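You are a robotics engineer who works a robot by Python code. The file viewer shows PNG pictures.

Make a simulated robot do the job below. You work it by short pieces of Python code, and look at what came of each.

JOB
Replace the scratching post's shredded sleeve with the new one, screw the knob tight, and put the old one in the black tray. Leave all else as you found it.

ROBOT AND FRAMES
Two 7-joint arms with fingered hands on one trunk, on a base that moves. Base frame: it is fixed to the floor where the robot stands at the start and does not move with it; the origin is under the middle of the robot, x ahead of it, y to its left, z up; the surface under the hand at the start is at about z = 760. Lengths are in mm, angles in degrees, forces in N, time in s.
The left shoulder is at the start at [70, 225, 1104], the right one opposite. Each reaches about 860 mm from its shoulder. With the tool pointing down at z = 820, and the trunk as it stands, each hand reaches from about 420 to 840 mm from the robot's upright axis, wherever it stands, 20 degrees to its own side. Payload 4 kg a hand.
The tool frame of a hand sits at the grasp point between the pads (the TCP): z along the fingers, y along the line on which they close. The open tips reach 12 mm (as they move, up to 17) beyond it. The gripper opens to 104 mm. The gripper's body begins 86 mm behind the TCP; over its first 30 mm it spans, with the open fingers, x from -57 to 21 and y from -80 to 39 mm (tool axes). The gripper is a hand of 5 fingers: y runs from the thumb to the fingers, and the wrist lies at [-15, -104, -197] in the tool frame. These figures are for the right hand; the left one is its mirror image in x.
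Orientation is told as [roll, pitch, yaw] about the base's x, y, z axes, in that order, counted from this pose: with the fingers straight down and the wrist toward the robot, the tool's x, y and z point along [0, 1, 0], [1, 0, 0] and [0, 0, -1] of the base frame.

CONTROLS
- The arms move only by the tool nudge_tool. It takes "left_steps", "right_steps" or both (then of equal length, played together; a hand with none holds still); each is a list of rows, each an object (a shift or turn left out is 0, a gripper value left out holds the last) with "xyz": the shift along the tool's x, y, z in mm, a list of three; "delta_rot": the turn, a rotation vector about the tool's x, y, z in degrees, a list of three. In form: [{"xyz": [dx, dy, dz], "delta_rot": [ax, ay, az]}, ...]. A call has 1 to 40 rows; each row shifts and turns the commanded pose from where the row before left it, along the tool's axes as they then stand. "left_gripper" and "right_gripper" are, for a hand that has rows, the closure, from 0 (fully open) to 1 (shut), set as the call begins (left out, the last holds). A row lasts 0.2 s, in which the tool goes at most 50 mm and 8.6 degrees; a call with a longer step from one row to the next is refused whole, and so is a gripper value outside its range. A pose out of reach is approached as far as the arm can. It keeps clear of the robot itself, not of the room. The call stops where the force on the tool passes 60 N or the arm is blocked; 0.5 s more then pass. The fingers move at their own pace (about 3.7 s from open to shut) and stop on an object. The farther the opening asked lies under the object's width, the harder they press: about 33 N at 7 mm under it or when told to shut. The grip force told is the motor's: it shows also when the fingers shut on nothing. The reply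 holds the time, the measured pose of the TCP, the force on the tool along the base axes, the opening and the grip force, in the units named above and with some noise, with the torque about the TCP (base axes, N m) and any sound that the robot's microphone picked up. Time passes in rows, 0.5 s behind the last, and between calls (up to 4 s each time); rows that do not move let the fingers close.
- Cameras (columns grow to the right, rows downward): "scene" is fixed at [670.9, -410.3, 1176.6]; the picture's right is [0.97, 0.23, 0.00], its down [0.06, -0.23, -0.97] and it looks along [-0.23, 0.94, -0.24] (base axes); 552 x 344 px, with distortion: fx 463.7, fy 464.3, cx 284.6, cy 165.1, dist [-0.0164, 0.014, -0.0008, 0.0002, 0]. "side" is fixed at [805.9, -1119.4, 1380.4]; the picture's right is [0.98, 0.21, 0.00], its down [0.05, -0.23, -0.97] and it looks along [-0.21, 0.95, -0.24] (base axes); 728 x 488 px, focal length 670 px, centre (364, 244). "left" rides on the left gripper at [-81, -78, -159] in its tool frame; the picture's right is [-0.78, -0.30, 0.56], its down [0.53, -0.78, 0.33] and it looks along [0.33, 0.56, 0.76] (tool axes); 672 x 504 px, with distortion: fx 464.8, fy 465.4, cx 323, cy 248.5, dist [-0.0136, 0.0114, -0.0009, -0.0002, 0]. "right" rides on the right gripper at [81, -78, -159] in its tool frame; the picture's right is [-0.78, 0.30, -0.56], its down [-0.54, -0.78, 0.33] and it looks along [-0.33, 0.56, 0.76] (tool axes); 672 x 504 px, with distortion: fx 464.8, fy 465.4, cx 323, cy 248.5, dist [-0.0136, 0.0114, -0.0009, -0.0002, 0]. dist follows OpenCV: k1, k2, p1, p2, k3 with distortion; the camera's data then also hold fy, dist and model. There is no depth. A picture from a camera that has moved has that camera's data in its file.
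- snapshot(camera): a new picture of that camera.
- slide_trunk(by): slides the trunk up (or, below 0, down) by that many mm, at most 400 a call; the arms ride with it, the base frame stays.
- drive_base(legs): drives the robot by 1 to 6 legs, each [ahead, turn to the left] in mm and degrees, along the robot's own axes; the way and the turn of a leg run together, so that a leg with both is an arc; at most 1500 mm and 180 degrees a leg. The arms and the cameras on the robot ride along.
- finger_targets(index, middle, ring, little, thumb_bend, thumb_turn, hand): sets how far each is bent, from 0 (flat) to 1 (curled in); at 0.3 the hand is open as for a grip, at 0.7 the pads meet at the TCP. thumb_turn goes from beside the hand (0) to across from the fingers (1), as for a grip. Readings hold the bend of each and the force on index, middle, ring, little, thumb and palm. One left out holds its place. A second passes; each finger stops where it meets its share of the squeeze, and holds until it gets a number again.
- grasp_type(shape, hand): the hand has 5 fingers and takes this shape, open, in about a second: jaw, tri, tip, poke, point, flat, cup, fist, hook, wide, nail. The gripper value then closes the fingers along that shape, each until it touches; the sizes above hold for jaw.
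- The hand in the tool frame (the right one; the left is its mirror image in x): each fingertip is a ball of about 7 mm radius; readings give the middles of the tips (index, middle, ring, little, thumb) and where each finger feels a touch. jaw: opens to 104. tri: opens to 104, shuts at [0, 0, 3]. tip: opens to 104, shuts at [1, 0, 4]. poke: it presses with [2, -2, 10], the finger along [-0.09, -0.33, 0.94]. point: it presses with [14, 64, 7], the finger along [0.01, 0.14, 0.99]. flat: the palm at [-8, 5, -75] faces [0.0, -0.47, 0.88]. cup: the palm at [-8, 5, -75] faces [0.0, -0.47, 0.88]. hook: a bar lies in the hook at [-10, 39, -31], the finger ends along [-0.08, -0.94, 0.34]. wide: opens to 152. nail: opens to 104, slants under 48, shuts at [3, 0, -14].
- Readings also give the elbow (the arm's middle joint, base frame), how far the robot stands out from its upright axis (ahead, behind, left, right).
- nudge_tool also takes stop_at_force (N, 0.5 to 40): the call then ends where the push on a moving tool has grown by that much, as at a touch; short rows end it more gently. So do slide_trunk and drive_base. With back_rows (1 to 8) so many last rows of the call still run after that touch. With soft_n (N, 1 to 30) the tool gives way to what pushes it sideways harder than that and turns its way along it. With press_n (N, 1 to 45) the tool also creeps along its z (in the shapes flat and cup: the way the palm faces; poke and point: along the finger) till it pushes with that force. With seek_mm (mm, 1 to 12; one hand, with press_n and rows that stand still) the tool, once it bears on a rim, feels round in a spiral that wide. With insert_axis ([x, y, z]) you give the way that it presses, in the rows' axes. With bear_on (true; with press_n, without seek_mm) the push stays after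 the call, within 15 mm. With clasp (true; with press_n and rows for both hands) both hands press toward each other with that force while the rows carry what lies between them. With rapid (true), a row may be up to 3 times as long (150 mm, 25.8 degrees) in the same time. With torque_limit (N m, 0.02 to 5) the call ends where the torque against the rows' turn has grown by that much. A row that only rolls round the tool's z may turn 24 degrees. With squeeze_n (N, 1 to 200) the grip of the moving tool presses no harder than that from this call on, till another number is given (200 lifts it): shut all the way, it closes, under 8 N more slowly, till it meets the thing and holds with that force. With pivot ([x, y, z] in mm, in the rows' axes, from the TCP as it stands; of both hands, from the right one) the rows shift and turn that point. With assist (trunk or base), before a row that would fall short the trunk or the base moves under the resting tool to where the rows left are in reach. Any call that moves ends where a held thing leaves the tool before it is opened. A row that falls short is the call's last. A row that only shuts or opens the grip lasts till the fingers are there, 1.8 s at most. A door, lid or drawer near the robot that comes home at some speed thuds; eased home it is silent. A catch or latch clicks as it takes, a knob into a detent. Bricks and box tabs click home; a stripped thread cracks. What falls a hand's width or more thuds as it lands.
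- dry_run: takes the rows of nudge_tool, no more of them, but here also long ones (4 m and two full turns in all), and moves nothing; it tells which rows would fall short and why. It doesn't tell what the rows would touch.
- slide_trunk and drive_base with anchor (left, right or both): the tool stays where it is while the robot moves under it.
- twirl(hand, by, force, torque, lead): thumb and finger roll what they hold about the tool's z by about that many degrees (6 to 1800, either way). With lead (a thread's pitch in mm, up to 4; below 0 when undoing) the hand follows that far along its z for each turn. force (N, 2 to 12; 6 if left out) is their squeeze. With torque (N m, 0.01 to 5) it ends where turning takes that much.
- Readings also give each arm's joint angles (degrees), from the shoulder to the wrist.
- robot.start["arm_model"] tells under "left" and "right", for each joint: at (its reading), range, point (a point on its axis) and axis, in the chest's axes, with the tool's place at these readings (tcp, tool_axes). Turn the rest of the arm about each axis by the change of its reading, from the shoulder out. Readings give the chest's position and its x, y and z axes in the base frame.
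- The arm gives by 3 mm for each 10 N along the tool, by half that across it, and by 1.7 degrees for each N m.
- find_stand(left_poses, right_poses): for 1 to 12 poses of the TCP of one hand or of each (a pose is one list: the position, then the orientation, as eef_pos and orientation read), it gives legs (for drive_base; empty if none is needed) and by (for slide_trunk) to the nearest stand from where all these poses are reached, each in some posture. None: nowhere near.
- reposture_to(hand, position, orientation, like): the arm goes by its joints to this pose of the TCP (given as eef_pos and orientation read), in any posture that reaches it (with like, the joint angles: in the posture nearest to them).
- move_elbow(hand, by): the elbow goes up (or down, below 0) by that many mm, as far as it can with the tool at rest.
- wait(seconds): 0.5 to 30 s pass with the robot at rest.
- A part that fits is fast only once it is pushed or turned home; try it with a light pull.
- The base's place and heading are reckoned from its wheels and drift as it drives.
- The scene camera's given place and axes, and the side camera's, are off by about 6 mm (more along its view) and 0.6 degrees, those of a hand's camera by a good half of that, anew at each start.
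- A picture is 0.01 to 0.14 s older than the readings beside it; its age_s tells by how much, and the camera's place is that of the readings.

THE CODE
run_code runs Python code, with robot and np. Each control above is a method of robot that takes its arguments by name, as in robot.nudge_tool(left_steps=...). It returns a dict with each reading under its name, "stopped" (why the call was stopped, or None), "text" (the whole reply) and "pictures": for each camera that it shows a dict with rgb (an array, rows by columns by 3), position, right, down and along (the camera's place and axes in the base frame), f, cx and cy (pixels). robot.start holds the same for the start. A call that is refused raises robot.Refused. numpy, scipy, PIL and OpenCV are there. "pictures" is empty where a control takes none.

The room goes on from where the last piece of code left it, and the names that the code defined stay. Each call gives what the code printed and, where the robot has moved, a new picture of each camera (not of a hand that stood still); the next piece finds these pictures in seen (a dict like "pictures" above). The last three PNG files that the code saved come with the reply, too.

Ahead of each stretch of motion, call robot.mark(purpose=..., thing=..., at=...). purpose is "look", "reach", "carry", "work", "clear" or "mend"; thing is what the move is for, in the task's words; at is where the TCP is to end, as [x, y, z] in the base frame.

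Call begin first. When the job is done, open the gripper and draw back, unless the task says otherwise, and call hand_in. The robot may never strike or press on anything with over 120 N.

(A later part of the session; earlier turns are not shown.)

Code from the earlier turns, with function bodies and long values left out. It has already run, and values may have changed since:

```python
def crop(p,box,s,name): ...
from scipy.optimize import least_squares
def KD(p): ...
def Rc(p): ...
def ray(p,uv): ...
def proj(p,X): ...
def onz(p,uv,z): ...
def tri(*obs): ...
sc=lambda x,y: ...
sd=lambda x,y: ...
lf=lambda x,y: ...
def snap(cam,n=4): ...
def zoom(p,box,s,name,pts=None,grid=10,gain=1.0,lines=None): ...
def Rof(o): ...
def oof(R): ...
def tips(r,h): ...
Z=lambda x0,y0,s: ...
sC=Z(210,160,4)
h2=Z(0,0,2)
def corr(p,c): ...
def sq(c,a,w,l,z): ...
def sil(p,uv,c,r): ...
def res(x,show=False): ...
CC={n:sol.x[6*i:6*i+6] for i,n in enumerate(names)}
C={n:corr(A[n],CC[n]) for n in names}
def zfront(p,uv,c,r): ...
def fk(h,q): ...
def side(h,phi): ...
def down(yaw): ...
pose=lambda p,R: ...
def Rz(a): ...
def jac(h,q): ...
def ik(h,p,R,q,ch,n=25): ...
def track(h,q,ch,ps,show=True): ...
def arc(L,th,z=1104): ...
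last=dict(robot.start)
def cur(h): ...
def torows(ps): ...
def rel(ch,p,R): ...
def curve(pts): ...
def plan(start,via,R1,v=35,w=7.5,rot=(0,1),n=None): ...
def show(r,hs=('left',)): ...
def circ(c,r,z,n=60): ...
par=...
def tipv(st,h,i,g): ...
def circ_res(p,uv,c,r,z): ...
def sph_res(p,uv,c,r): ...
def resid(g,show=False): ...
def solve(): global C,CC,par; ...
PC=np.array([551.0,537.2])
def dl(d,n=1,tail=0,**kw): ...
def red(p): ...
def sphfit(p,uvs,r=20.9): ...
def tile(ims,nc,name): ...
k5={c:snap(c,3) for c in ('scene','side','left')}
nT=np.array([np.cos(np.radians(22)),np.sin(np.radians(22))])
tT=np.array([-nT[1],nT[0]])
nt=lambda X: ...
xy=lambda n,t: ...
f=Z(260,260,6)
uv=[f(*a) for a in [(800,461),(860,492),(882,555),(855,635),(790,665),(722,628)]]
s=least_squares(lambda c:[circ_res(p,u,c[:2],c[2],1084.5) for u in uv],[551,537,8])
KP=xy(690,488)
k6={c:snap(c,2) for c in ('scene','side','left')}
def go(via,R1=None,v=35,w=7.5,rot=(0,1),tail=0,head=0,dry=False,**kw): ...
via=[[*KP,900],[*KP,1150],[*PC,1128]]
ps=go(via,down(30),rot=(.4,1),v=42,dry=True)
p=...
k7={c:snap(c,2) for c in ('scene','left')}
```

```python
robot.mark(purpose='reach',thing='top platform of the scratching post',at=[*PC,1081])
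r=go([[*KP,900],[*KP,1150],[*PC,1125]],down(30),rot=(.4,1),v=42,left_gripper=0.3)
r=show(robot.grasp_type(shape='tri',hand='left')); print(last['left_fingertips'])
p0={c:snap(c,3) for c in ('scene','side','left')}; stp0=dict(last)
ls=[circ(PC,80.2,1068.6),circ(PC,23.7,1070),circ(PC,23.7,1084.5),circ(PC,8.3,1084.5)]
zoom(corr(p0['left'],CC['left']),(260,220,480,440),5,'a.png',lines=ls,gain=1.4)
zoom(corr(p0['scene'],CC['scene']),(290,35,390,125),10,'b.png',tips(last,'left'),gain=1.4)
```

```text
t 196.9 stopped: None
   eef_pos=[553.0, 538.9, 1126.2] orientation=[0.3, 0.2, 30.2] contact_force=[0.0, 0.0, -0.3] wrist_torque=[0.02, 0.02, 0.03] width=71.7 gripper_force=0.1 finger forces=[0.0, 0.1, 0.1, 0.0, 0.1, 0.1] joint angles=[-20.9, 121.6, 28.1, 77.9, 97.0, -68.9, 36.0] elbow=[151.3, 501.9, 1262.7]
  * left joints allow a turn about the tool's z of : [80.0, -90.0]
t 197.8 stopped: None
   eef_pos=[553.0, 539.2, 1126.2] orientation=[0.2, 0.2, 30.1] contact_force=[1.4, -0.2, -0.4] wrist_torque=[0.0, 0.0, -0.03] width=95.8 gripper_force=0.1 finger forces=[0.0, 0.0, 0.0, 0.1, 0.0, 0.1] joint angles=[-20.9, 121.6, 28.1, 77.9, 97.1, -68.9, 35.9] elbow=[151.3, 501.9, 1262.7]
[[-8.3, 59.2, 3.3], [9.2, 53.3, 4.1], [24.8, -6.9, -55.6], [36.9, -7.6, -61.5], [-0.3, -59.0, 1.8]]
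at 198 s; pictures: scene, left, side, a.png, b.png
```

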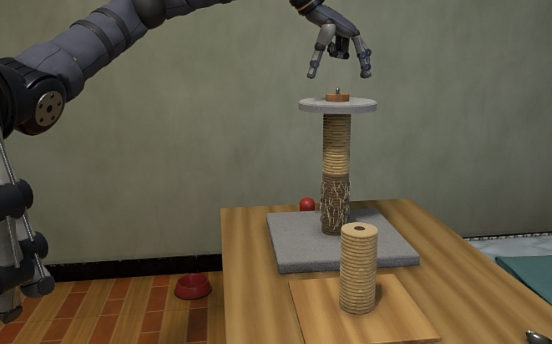

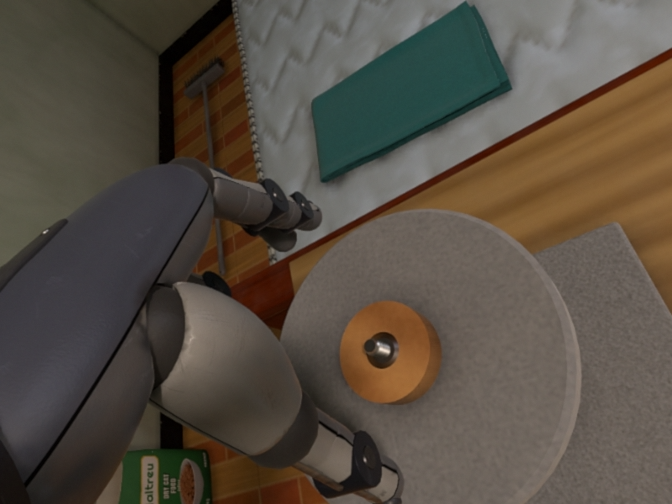

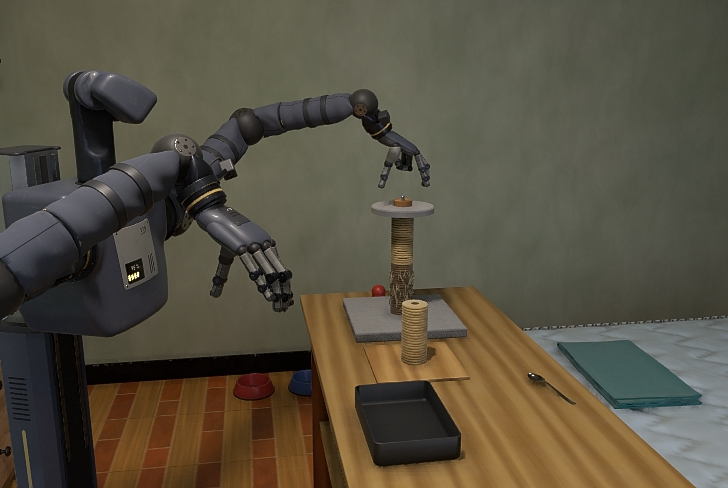

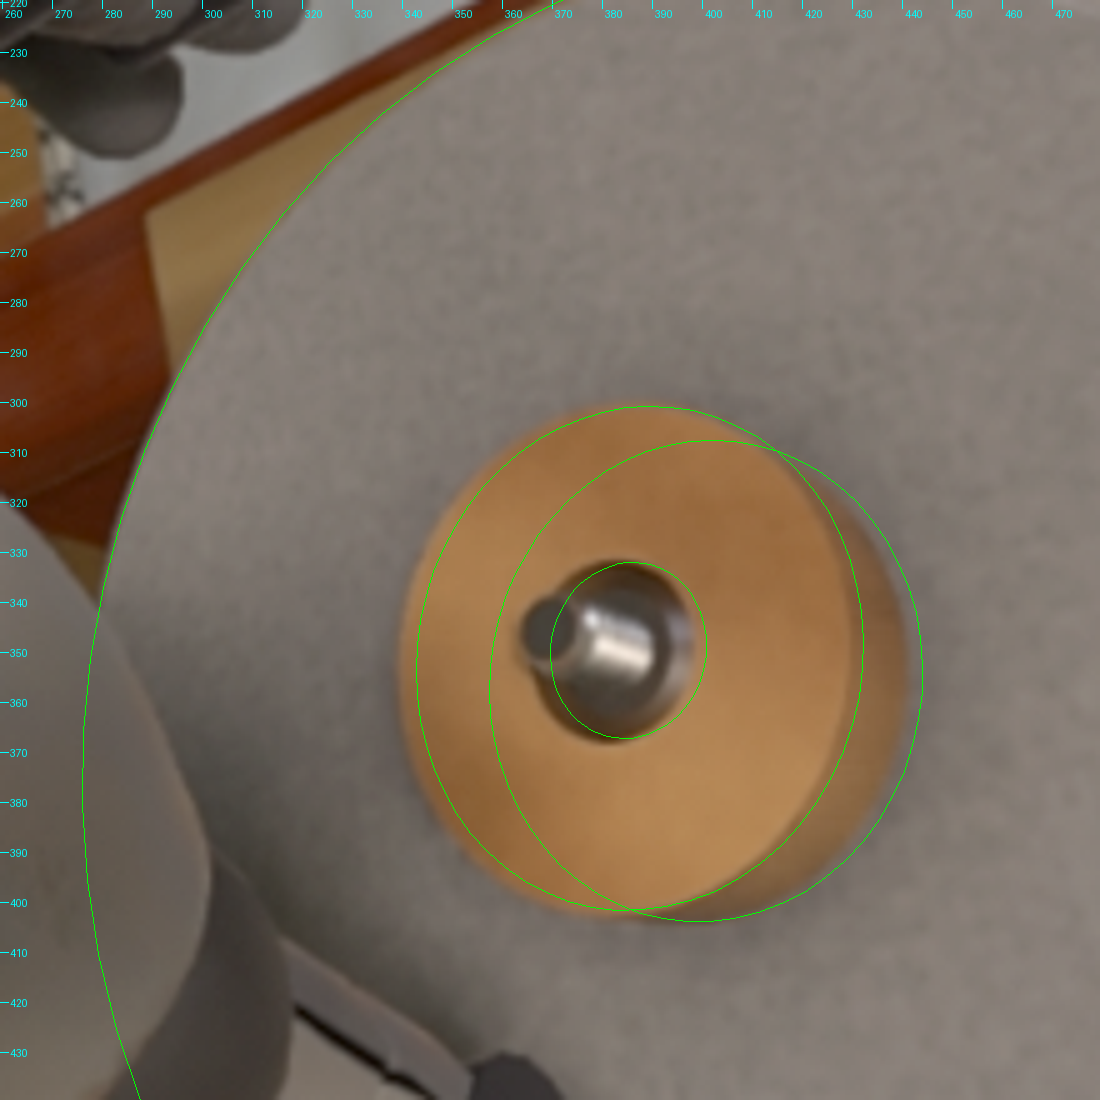

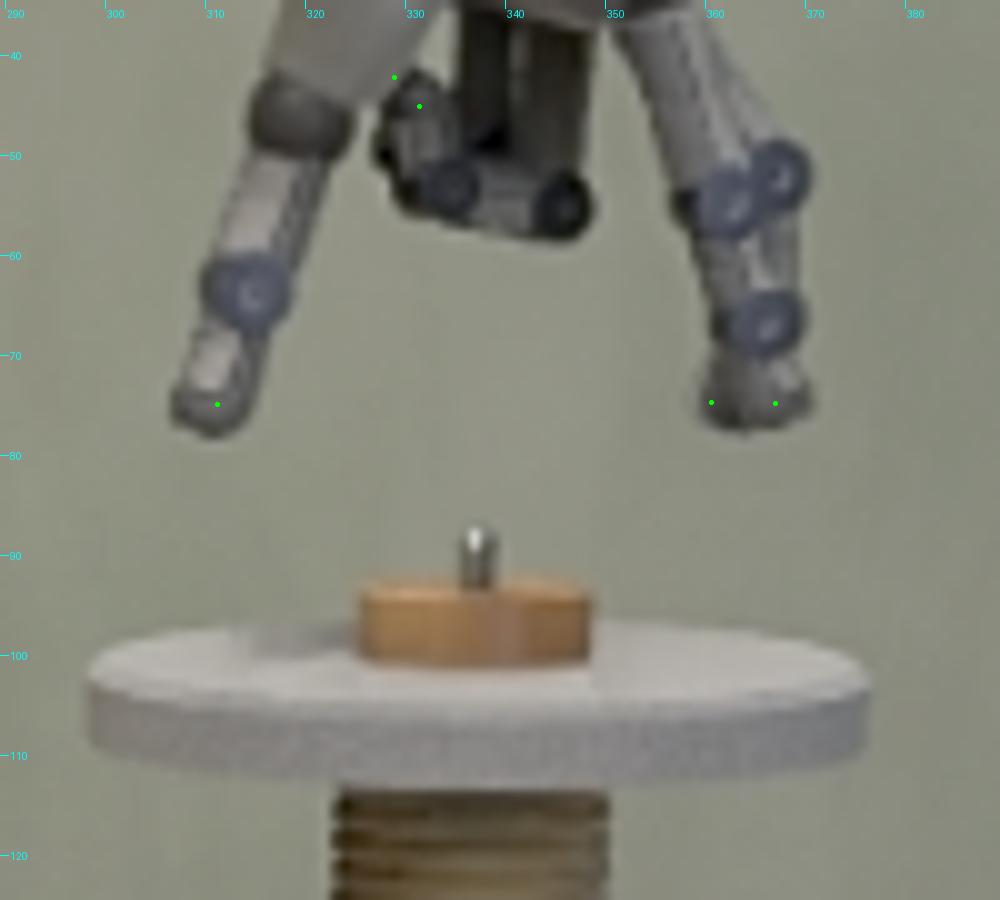

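```python
r=go([[551.3,537.6,1083.5]],down(30),v=8,left_gripper=0.42,stop_at_force=3)
r=show(robot.nudge_tool(left_steps=[{}],left_gripper=1,squeeze_n=20)); print(last['left_fingertips'])
p1={c:snap(c,3) for c in ('scene','side','left')}; stp1=dict(last)
zoom(corr(p1['left'],CC['left']),(240,220,460,440),5,'a.png',lines=ls,gain=1.4)
zoom(corr(p1['scene'],CC['scene']),(290,35,390,125),10,'b.png',tips(last,'left'),gain=1.4)
```

```text
t 200.6 stopped: None
   eef_pos=[550.1, 537.1, 1083.8] orientation=[-0.2, 0.1, 30.1] contact_force=[-1.6, -0.2, 0.7] wrist_torque=[0.0, -0.01, 0.01] width=60.9 gripper_force=0.0 finger forces=[0.0, 0.3, 0.0, 0.1, 0.0, 0.0] joint angles=[-20.8, 117.9, 25.6, 83.7, 92.8, -65.2, 40.3] elbow=[142.3, 513.9, 1248.0]
  * left joints allow a turn about the tool's z of : [90.0, -100.0]
t 202.3 stopped: None
   eef_pos=[550.2, 537.4, 1083.7] orientation=[-0.2, 0.0, 30.1] contact_force=[0.2, 0.3, -0.2] wrist_torque=[0.01, 0.0, 0.03] width=37.2 gripper_force=20.4 finger forces=[10.1, 9.6, 0.0, 0.0, 18.6, 0.0] joint angles=[-20.8, 117.9, 25.5, 83.7, 92.7, -65.1, 40.4] elbow=[142.3, 513.9, 1248.0]
  * left_mean force : [-0.06, 0.23, 0.3]
  * left_touch : [[-7.1, 22.9, 4.3], [5.4, 20.9, 4.1], None, None, [0.1, -24.1, 3.0]]
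  * right_mean force : [-0.14, 0.0, -0.16]
  * left joints allow a turn about the tool's z of : [90.0, -100.0]
[[-9.0, 27.8, 4.5], [8.3, 25.9, 4.4], [25.1, -6.3, -60.3], [35.9, -8.7, -65.8], [1.1, -29.3, 2.9]]
at 202 s; pictures: scene, left, side, a.png, b.png
```

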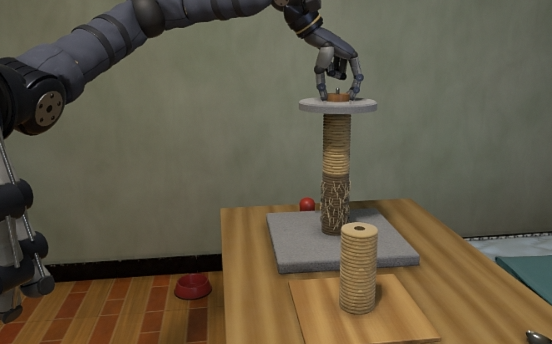

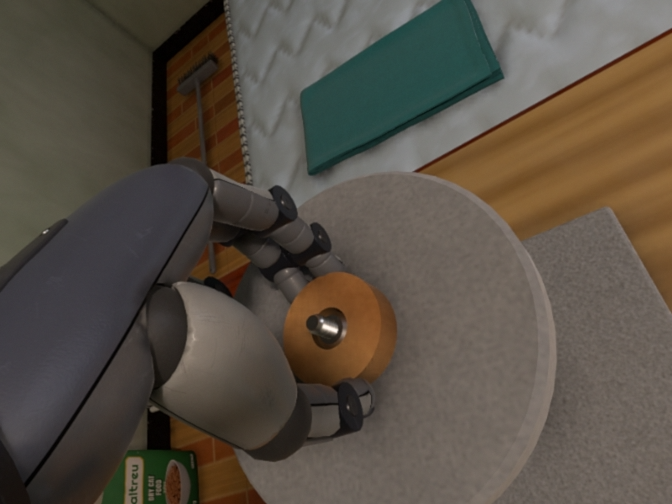

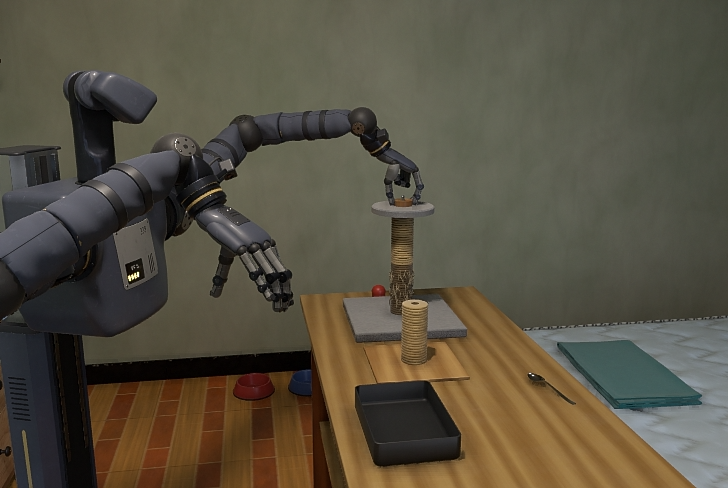

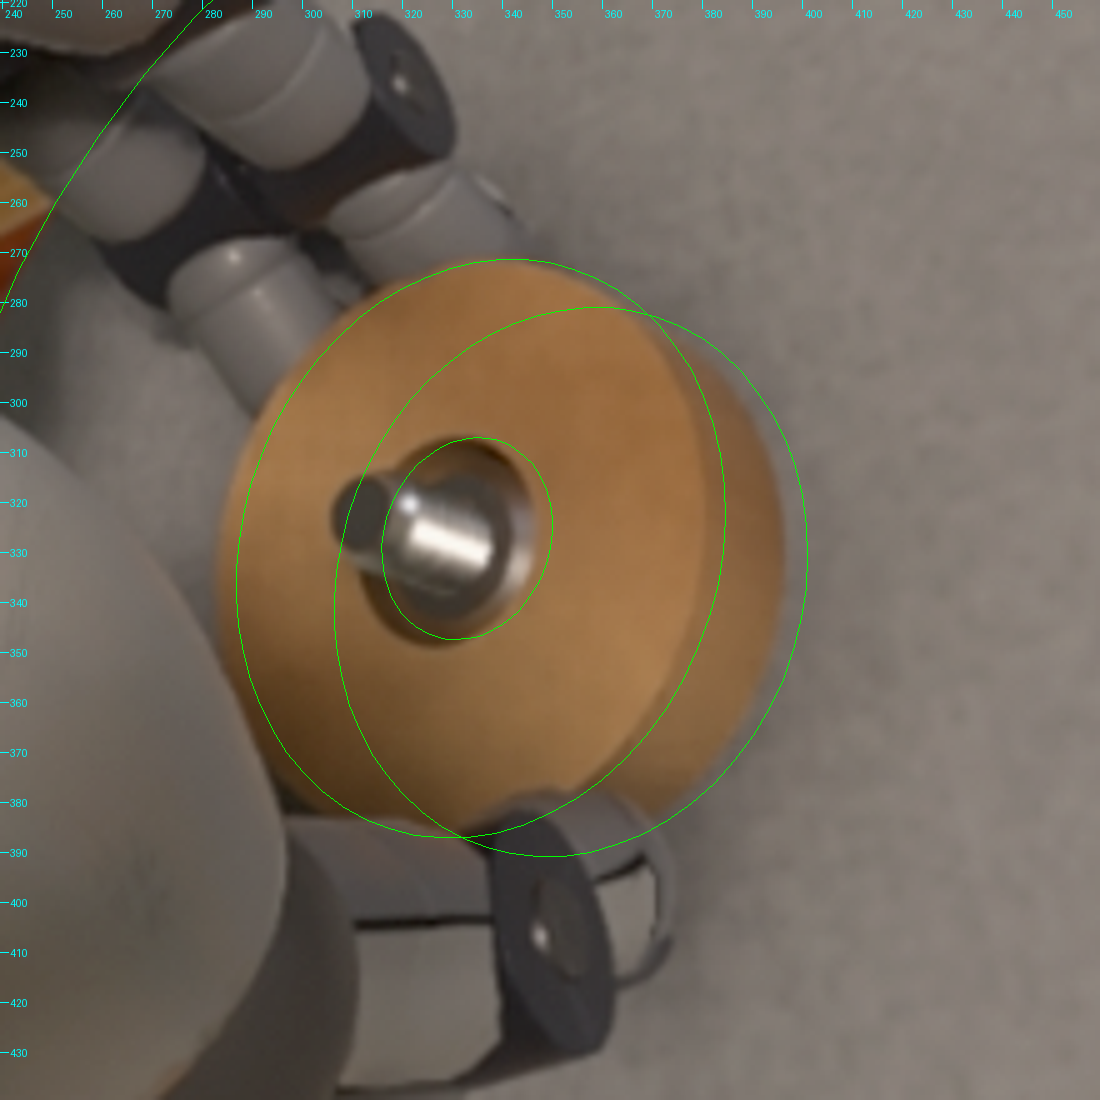

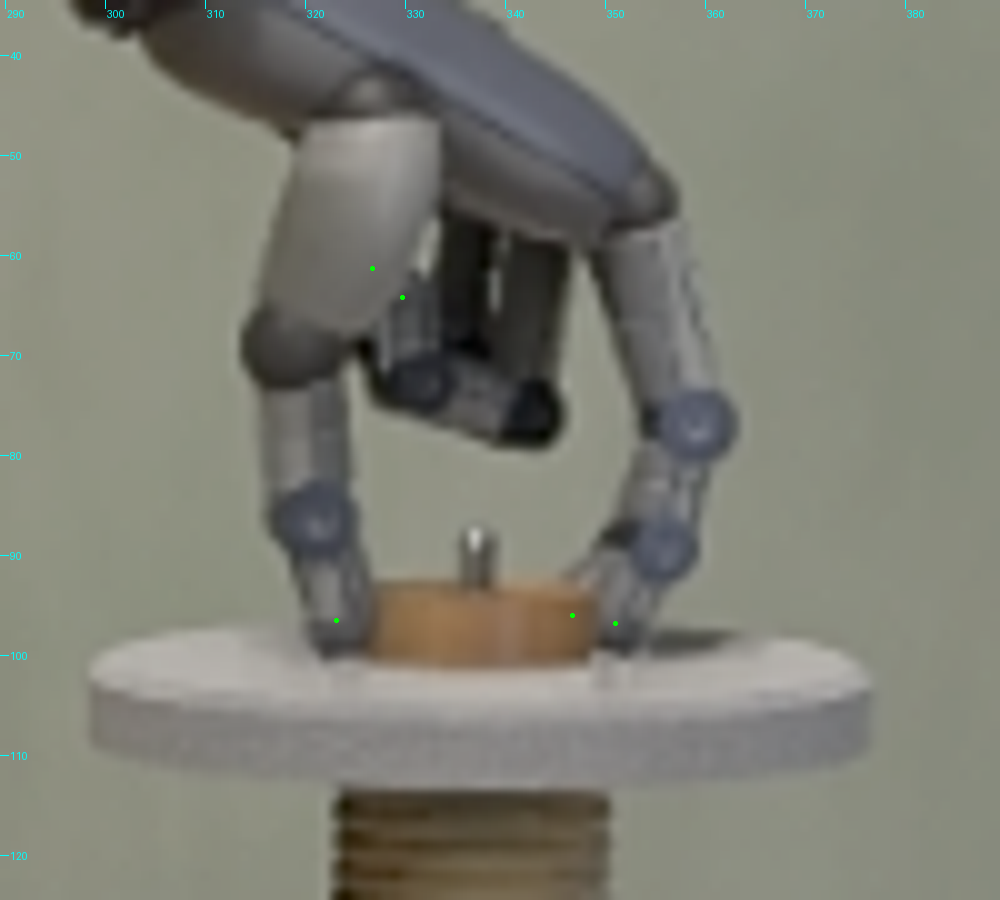

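```python
PP=xy(514,498); print(PP, np.linalg.norm(PP-np.array([371.7,619.5])))
robot.mark(purpose='carry',thing='top platform of the scratching post',at=[*PP,788])
p_,R_t=cur('left')
r=go([p_+[0,0,62]],v=12)
p2={c:snap(c,3) for c in ('scene','side','left')}; stp2=dict(last)
zoom(corr(p2['scene'],CC['scene']),(290,35,390,135),10,'b.png',tips(last,'left'),gain=1.4)
ps=go([[PP[0]+40,PP[1]-18,1160],[*PP,1000],[*PP,800]],down(30),v=35,dry=True)
for p,R in ps: print(round(np.linalg.norm(p[:2]-PC)),round(p[2]),end=' | ')
```

```text
[290.02 654.29] 88.78007298533456
t 204.4 stopped: None
   eef_pos=[550.6, 538.2, 1144.2] orientation=[-0.2, 0.0, 30.1] contact_force=[-0.3, 1.3, -1.6] wrist_torque=[0.01, -0.01, 0.0] width=36.8 gripper_force=19.9 finger forces=[10.0, 9.5, 0.0, 0.0, 18.8, 0.0] joint angles=[-19.9, 122.6, 28.9, 76.4, 98.5, -70.5, 34.9] elbow=[151.5, 496.9, 1270.8]
  * left_touch : [[-7.3, 22.5, 3.6], [6.2, 22.3, 4.1], None, None, [0.7, -23.9, 3.3]]
  * left joints allow a turn about the tool's z of : [80.0, -90.0]
20 every row is in reach
left fingertips at the last pose, as now bent (base frame): [[319.0, 660.0, 796.0], [309.0, 675.0, 796.0], [275.0, 674.0, 866.0], [268.0, 684.0, 871.0], [266.0, 640.0, 797.0]]
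1 1144 | 6 1145 | 23 1145 | 51 1147 | 84 1147 | 118 1146 | 151 1143 | 184 1137 | 216 1127 | 245 1110 | 263 1083 | 271 1050 | 276 1017 | 279 984 | 282 950 | 284 917 | 285 884 | 286 850 | 286 822 | 286 806 | 286 800 |
at 204 s; pictures: scene, left, side, b.png
```

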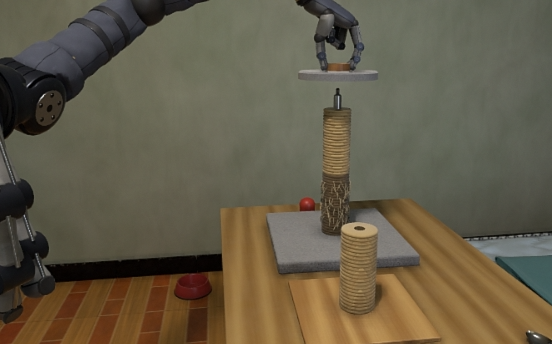

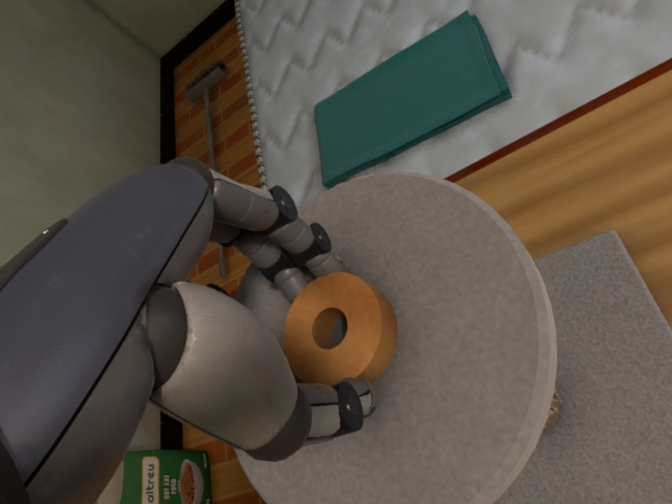

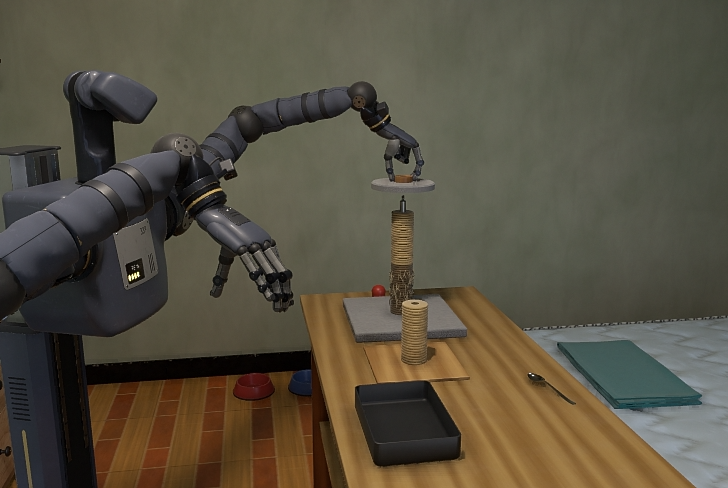

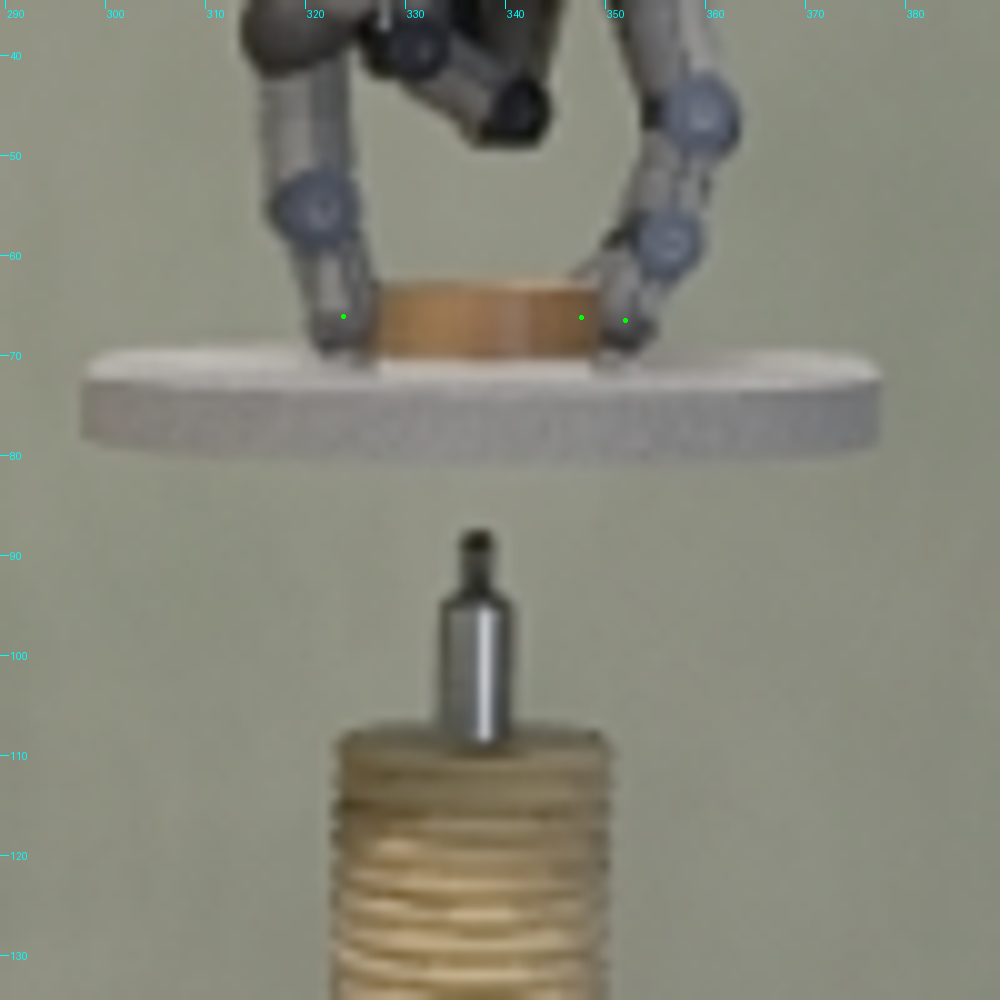

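```python
r=go([[PP[0]+40,PP[1]-18,1160],[*PP,1000],[*PP,820]],down(30),v=35)
p3={c:snap(c,2) for c in ('scene','left')}
Bq=sq(par['bc'],par['ba'][0],278,278,783)
tb=[np.r_[xy(466,300),761],np.r_[xy(466,550),761],np.r_[xy(800,550),761]]
def seg(pts,n=20): return np.vstack([np.linspace(a,b,n) for a,b in zip(pts[:-1],pts[1:])])
zoom(corr(p3['left'],CC['left']),(0,0,672,504),2,'a.png',lines=[seg([Bq['fl']*.7+Bq['nl']*.3,Bq['fl'],Bq['fr']]),circ(last['left_eef_pos'],81,783)],gain=1.5,grid=20)
```

```text
t 208.5 stopped: None
   eef_pos=[290.8, 654.7, 818.8] orientation=[-0.2, 0.1, 30.1] contact_force=[0.6, 1.2, -1.5] wrist_torque=[-0.02, -0.03, -0.03] width=36.4 gripper_force=19.9 finger forces=[9.9, 9.8, 0.0, 0.1, 19.0, 0.1] joint angles=[-24.8, 38.4, 62.9, 105.9, 49.7, -82.8, -4.4] elbow=[-26.7, 446.6, 873.9]
  * left_touch : [[-7.7, 22.8, 3.8], [6.0, 22.0, 3.8], None, None, [0.5, -24.5, 2.9]]
  * left joints allow a turn about the tool's z of : [170.0, -70.0]
at 209 s; pictures: scene, left, side, a.png
```

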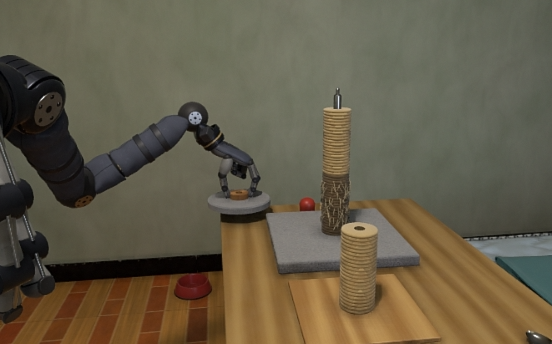

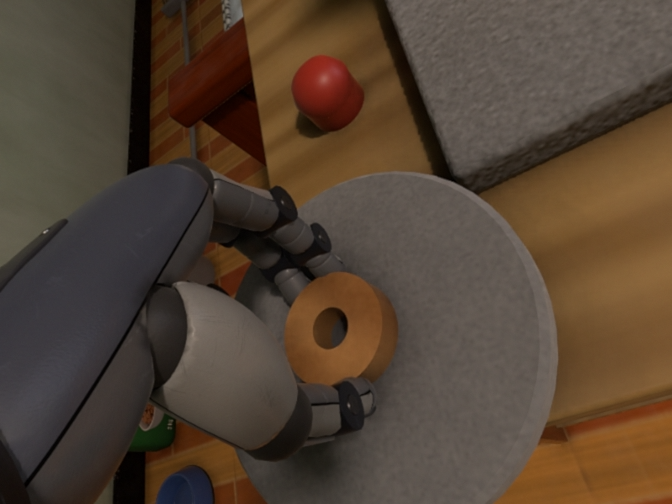

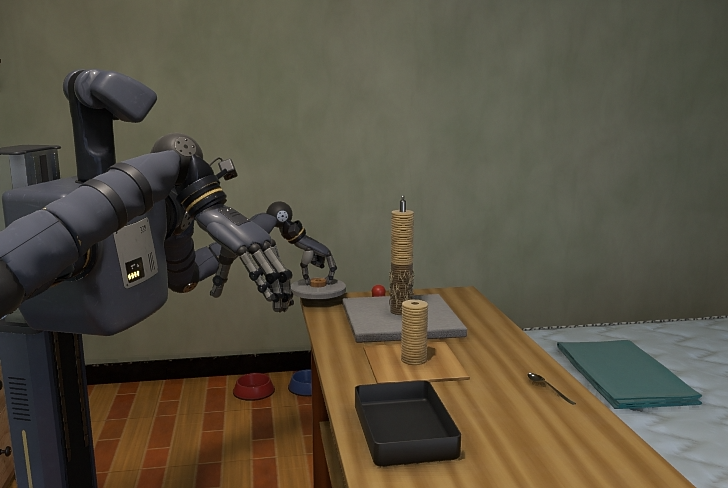

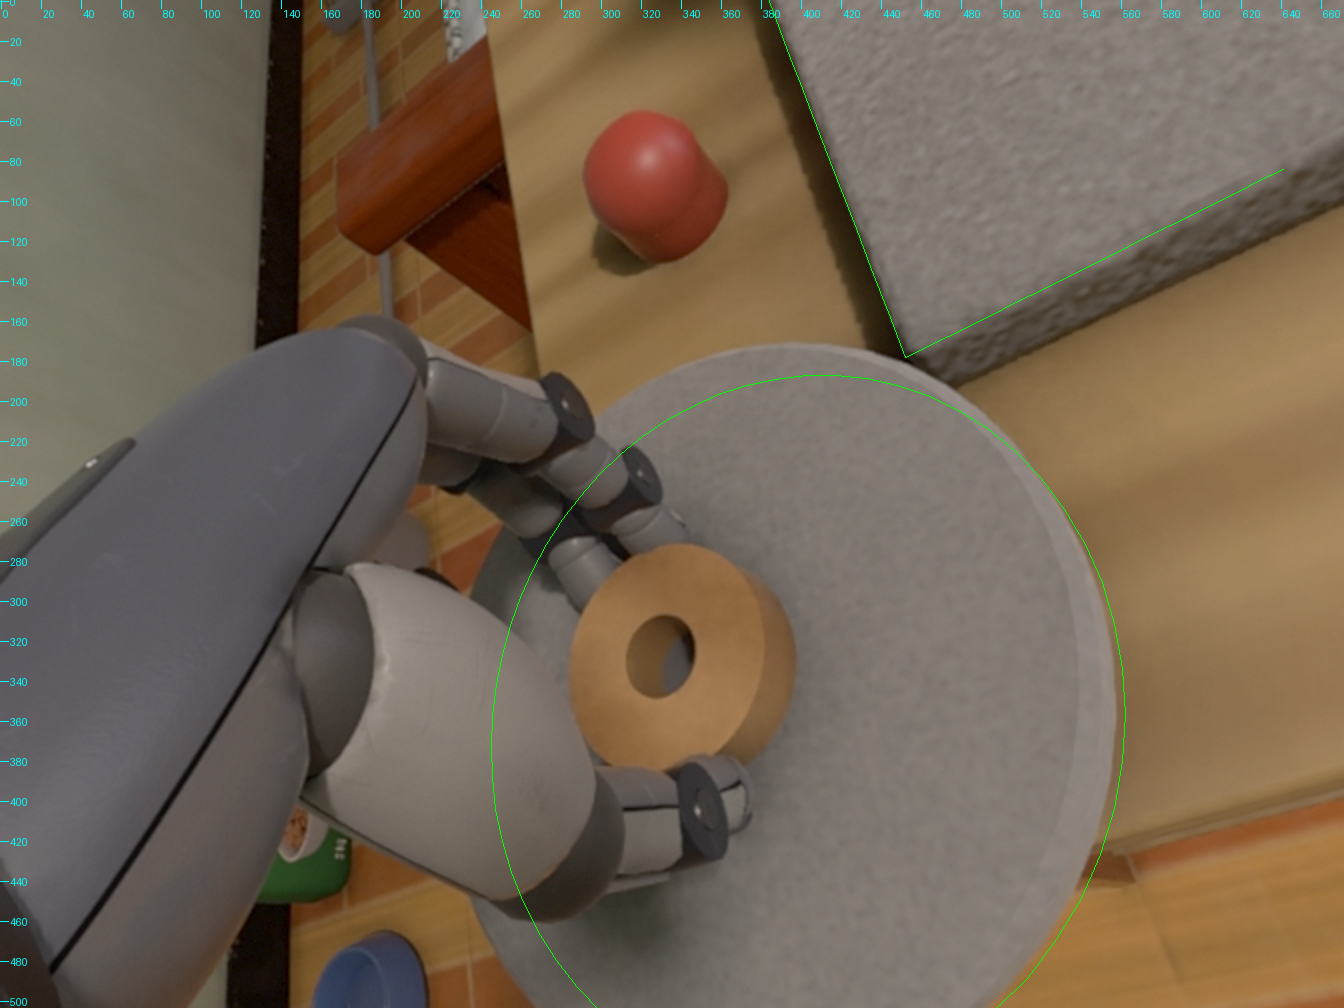

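```python
p=corr(p3['left'],CC['left'])
for uv in [h2(488,20),h2(538,360),h2(1110,842),h2(1340,781)]: print(nt(onz(p,uv,762)))
r=dl([0,0,-38],9,stop_at_force=3); stPP=dict(last)
```

```text
[872.05 552.2 ]
[664.73 555.75]
[464.31 438.29]
[464.05 396.93]
t 210.9 stopped: stopped in row 9 (left hand): the force on the tool changed by as much as was asked; the commanded pose now lies on the row's line, as far along as the tool got
   eef_pos=[290.2, 652.8, 789.3] orientation=[-0.2, 0.0, 30.1] contact_force=[-0.2, 0.7, -1.3] wrist_torque=[0.02, 0.01, -0.01] width=36.4 gripper_force=19.9 finger forces=[10.1, 10.0, 0.0, 0.1, 19.0, 0.0] joint angles=[-24.6, 35.8, 60.5, 104.2, 48.1, -78.7, -6.1] elbow=[-28.8, 432.8, 866.5]
  * left_touch : [[-7.1, 23.4, 4.3], [6.1, 22.2, 3.4], None, None, [0.7, -24.1, 3.0]]
  * left joints allow a turn about the tool's z of : [170.0, -230.0]
  * stopped in row 9 (left hand) : the force on the tool changed by as much as was asked; the commanded pose now lies on the row's line, as far along as the tool got
at 211 s; pictures: scene, left, side
```

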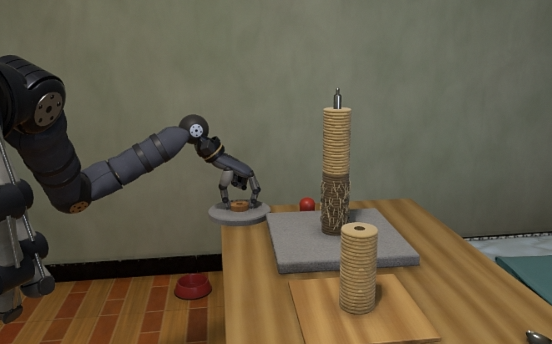

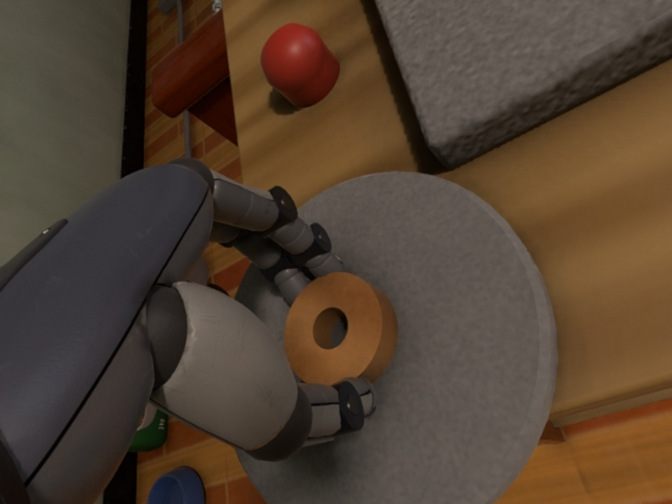

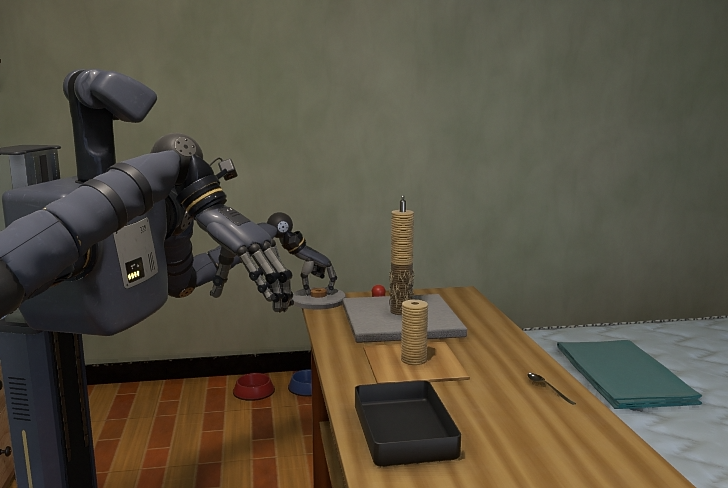

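```python
robot.mark(purpose='clear',thing='top platform of the scratching post',at=[*PP,789])
r=show(robot.nudge_tool(left_steps=[{}],left_gripper=0.38))
p4={c:snap(c,2) for c in ('scene','left')}; stp4=dict(last)
PHI=-15; RS=side('left',PHI); zd=RS[:,2]
GU=np.r_[PC,1008]-3*zd
robot.mark(purpose='reach',thing='upper sleeve',at=list(GU))
r=go([[*PP,900],GU-150*zd,GU-60*zd],RS,rot=(.08,.97),w=8.4,left_gripper=0.2)
u0={c:snap(c,3) for c in ('scene','side','left')}; stu0=dict(last)
ls=[circ(PC,28.7,1056),circ(PC,8.7,1056),circ(PC,3.7,1097),circ(PC,7.2,1082),circ(PC,28.7,1008)]
zoom(corr(u0['left'],CC['left']),(200,100,560,440),3,'a.png',tips(last,'left'),lines=ls,gain=1.4)
zoom(corr(u0['scene'],CC['scene']),(250,70,370,180),8,'b.png',tips(last,'left'),gain=1.4)
```

```text
t 212.4 stopped: None
   eef_pos=[290.3, 654.7, 788.3] orientation=[-0.2, 0.0, 30.1] contact_force=[0.2, 0.4, 0.1] wrist_torque=[0.02, 0.02, 0.01] width=65.3 gripper_force=0.1 finger forces=[0.0, 0.2, 0.1, 0.1, 0.0, 0.0] joint angles=[-24.7, 35.7, 60.6, 104.2, 48.1, -78.7, -6.2] elbow=[-26.6, 433.9, 865.6]
  * left_mean force : [0.4, -0.11, -0.04]
  * right_mean force : [0.11, -0.22, -0.06]
  * left joints allow a turn about the tool's z of : [170.0, -230.0]
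t 216.2 stopped: None
   eef_pos=[490.8, 553.2, 1009.0] orientation=[-89.9, -0.5, 75.1] contact_force=[-0.6, 1.2, 0.5] wrist_torque=[0.01, -0.01, -0.04] width=84.2 gripper_force=0.1 finger forces=[0.0, 0.0, 0.1, 0.1, 0.1, 0.1] joint angles=[12.8, 10.1, 54.8, 118.8, 41.5, -55.3, 57.3] elbow=[149.8, 299.7, 794.1]
  * left joints allow a turn about the tool's z of : [30.0, -120.0]
at 216 s; pictures: scene, left, side, a.png, b.png
```

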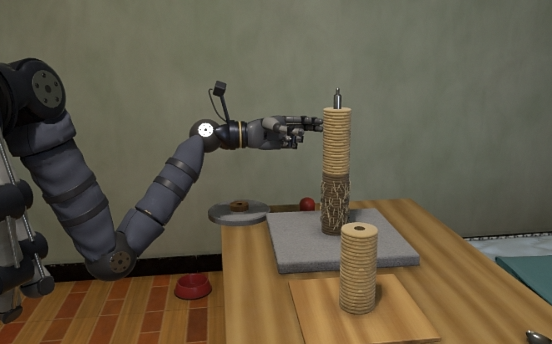

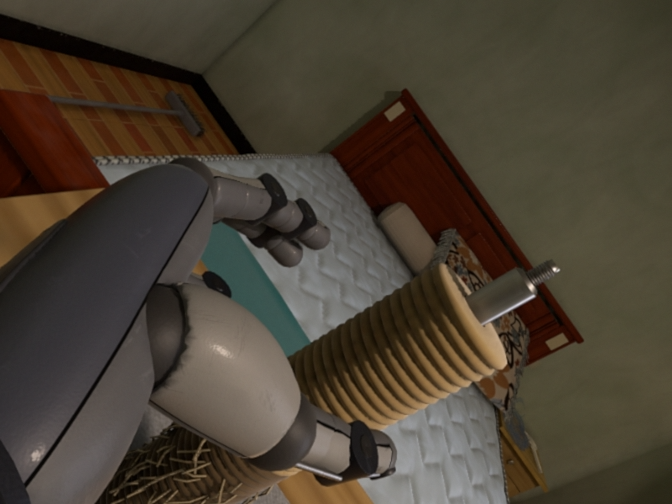

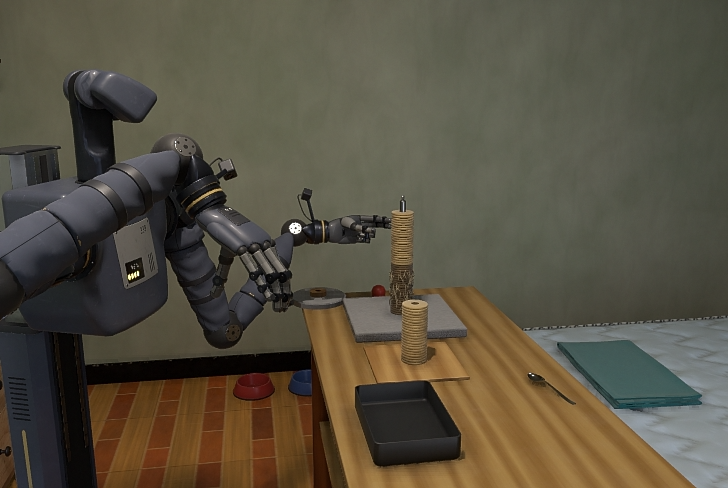

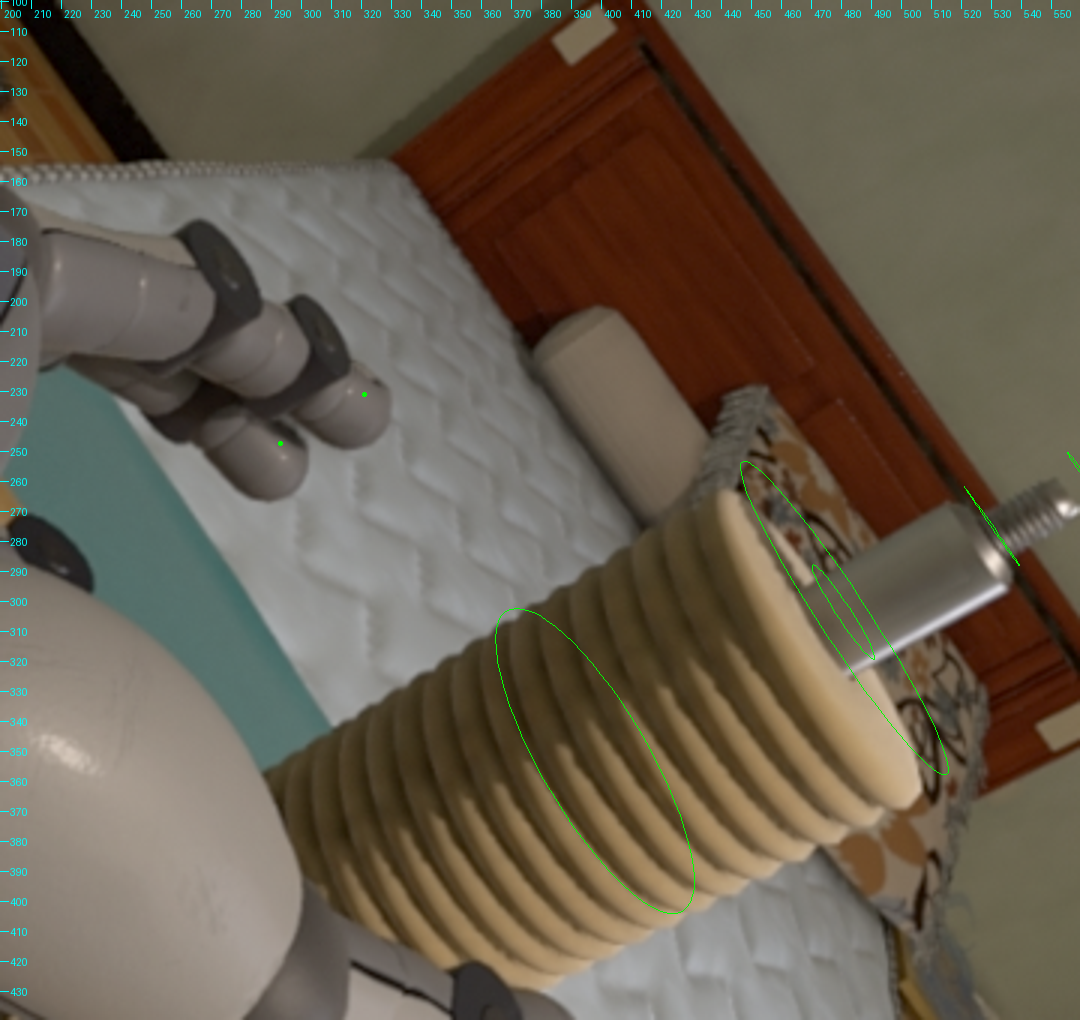

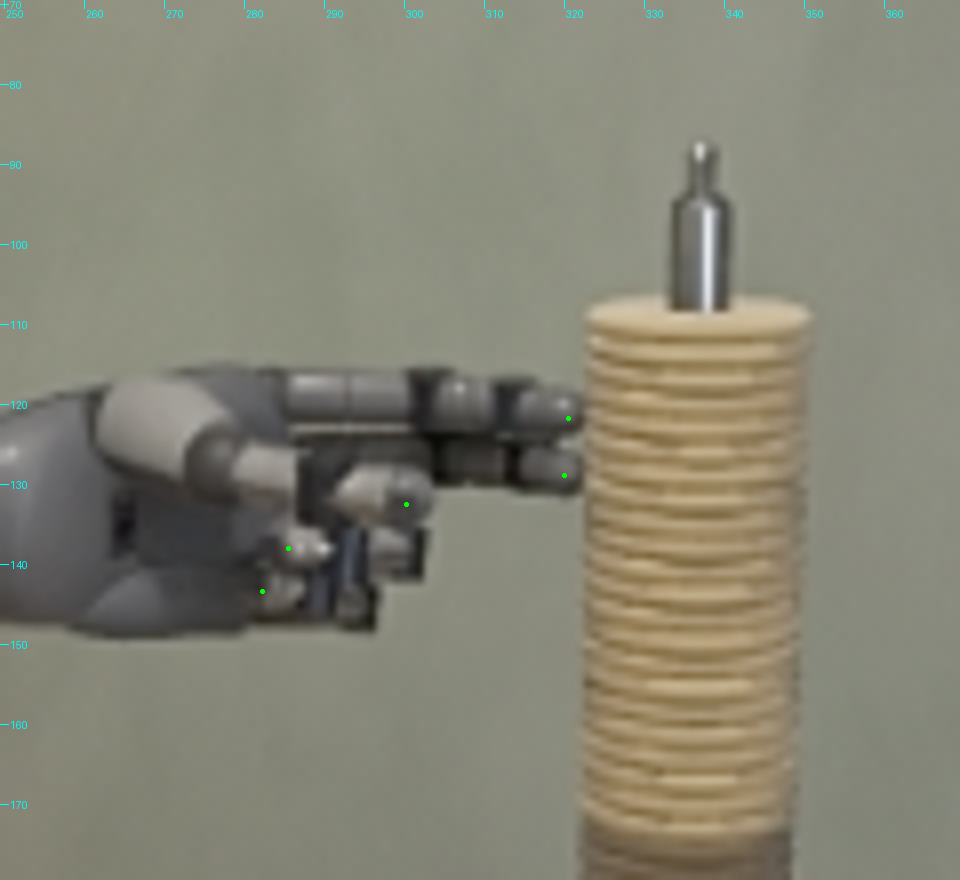

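```python
def axisfit(p,uvs,c0,r=28.7,w=2.0):
    o=C['scene']['position'][:2]; n=np.array([-(c0-o)[1],(c0-o)[0]]); n/=np.linalg.norm(n)
    s=least_squares(lambda c:[sil(p,u,c[:2],c[2]) for u in uvs]+[w*(c[:2]-c0)@n,(c[2]-r)],np.r_[c0,r]); print('axis',s.x,s.fun); return s.x[:2]
f=Z(200,100,3)
uvU0=[f(*a) for a in [(690,506),(560,584),(440,660),(300,748),(880,822),(740,891),(600,956)]]
cU=axisfit(corr(u0['left'],CC['left']),uvU0,PC)
cU=axisfit(u0['left'],uvU0,PC)
zoom(u0['left'],(500,240,580,310),10,'a.png',gain=1.3)
```

```text
axis [551.14 536.07  28.7 ] [-0.84  0.31  0.26  0.34  1.11  0.31 -1.49 -0.   -0.  ]
axis [551.1  536.47  28.53] [-0.38  0.44  0.08 -0.19  0.85  0.3  -1.25 -0.01 -0.17]
at 216 s; pictures: a.png
```

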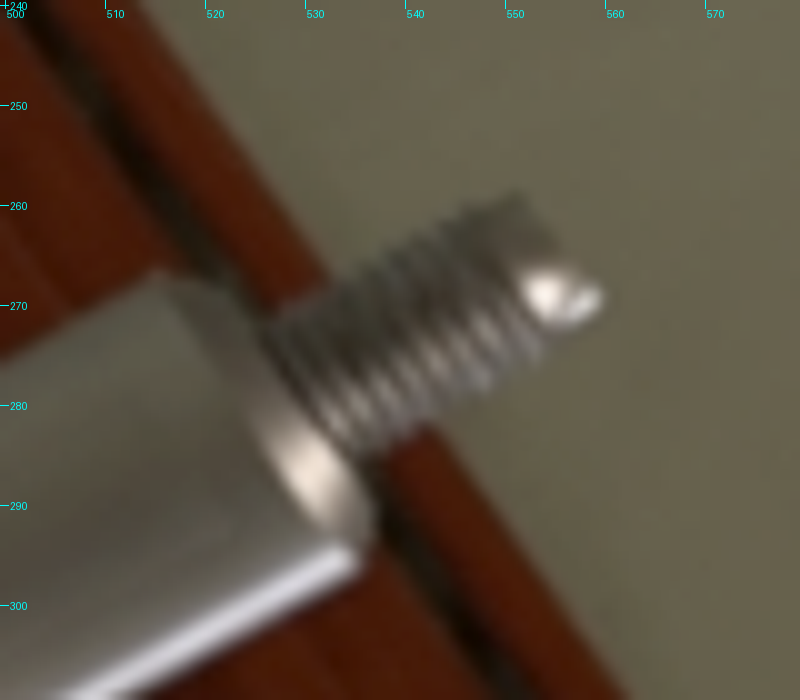

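```python
PCs=np.array([551.1,536.3]); GU=np.r_[PCs,1006]-3.5*zd
r=go([GU],RS,v=18,left_gripper=0.3)
r=show(robot.nudge_tool(left_steps=[{}],left_gripper=1,squeeze_n=20)); print(last['left_fingertips'])
u1={c:snap(c,3) for c in ('scene','side','left')}; stu1=dict(last)
zoom(corr(u1['left'],CC['left']),(200,100,560,440),3,'a.png',tips(last,'left'),gain=1.4)
zoom(corr(u1['scene'],CC['scene']),(250,70,370,180),8,'b.png',tips(last,'left'),gain=1.4)
```

```text
t 217.7 stopped: None
   eef_pos=[547.4, 534.7, 1005.5] orientation=[-90.1, 0.1, 75.0] contact_force=[0.0, -0.4, 1.0] wrist_torque=[0.0, 0.02, -0.01] width=73.6 gripper_force=0.0 finger forces=[0.0, 0.1, 0.0, 0.1, 0.0, 0.0] joint angles=[14.6, 11.7, 44.4, 113.4, 32.7, -47.6, 64.5] elbow=[162.7, 306.8, 799.6]
  * left joints allow a turn about the tool's z of : [360.0, -130.0]
t 219.6 stopped: None
   eef_pos=[547.4, 535.9, 1005.6] orientation=[-90.1, 0.1, 75.1] contact_force=[-0.4, 2.0, 0.1] wrist_torque=[0.03, -0.01, 0.0] width=48.6 gripper_force=20.2 finger forces=[10.3, 9.1, 0.0, 0.0, 17.9, 0.0] joint angles=[14.5, 11.7, 44.5, 113.4, 32.8, -47.6, 64.5] elbow=[162.7, 306.8, 799.6]
  * left_mean force : [0.24, 0.6, 0.02]
  * left_touch : [[-9.7, 29.4, 3.3], [9.3, 29.5, 3.4], None, None, [0.0, -27.2, 3.8]]
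  * right_mean force : [-0.04, 0.06, 0.03]
  * left joints allow a turn about the tool's z of : [360.0, -130.0]
[[-9.1, 33.4, 4.3], [9.0, 33.4, 2.9], [25.3, -7.0, -61.1], [36.0, -8.3, -66.9], [0.0, -33.7, 2.9]]
at 220 s; pictures: scene, left, side, a.png, b.png
```

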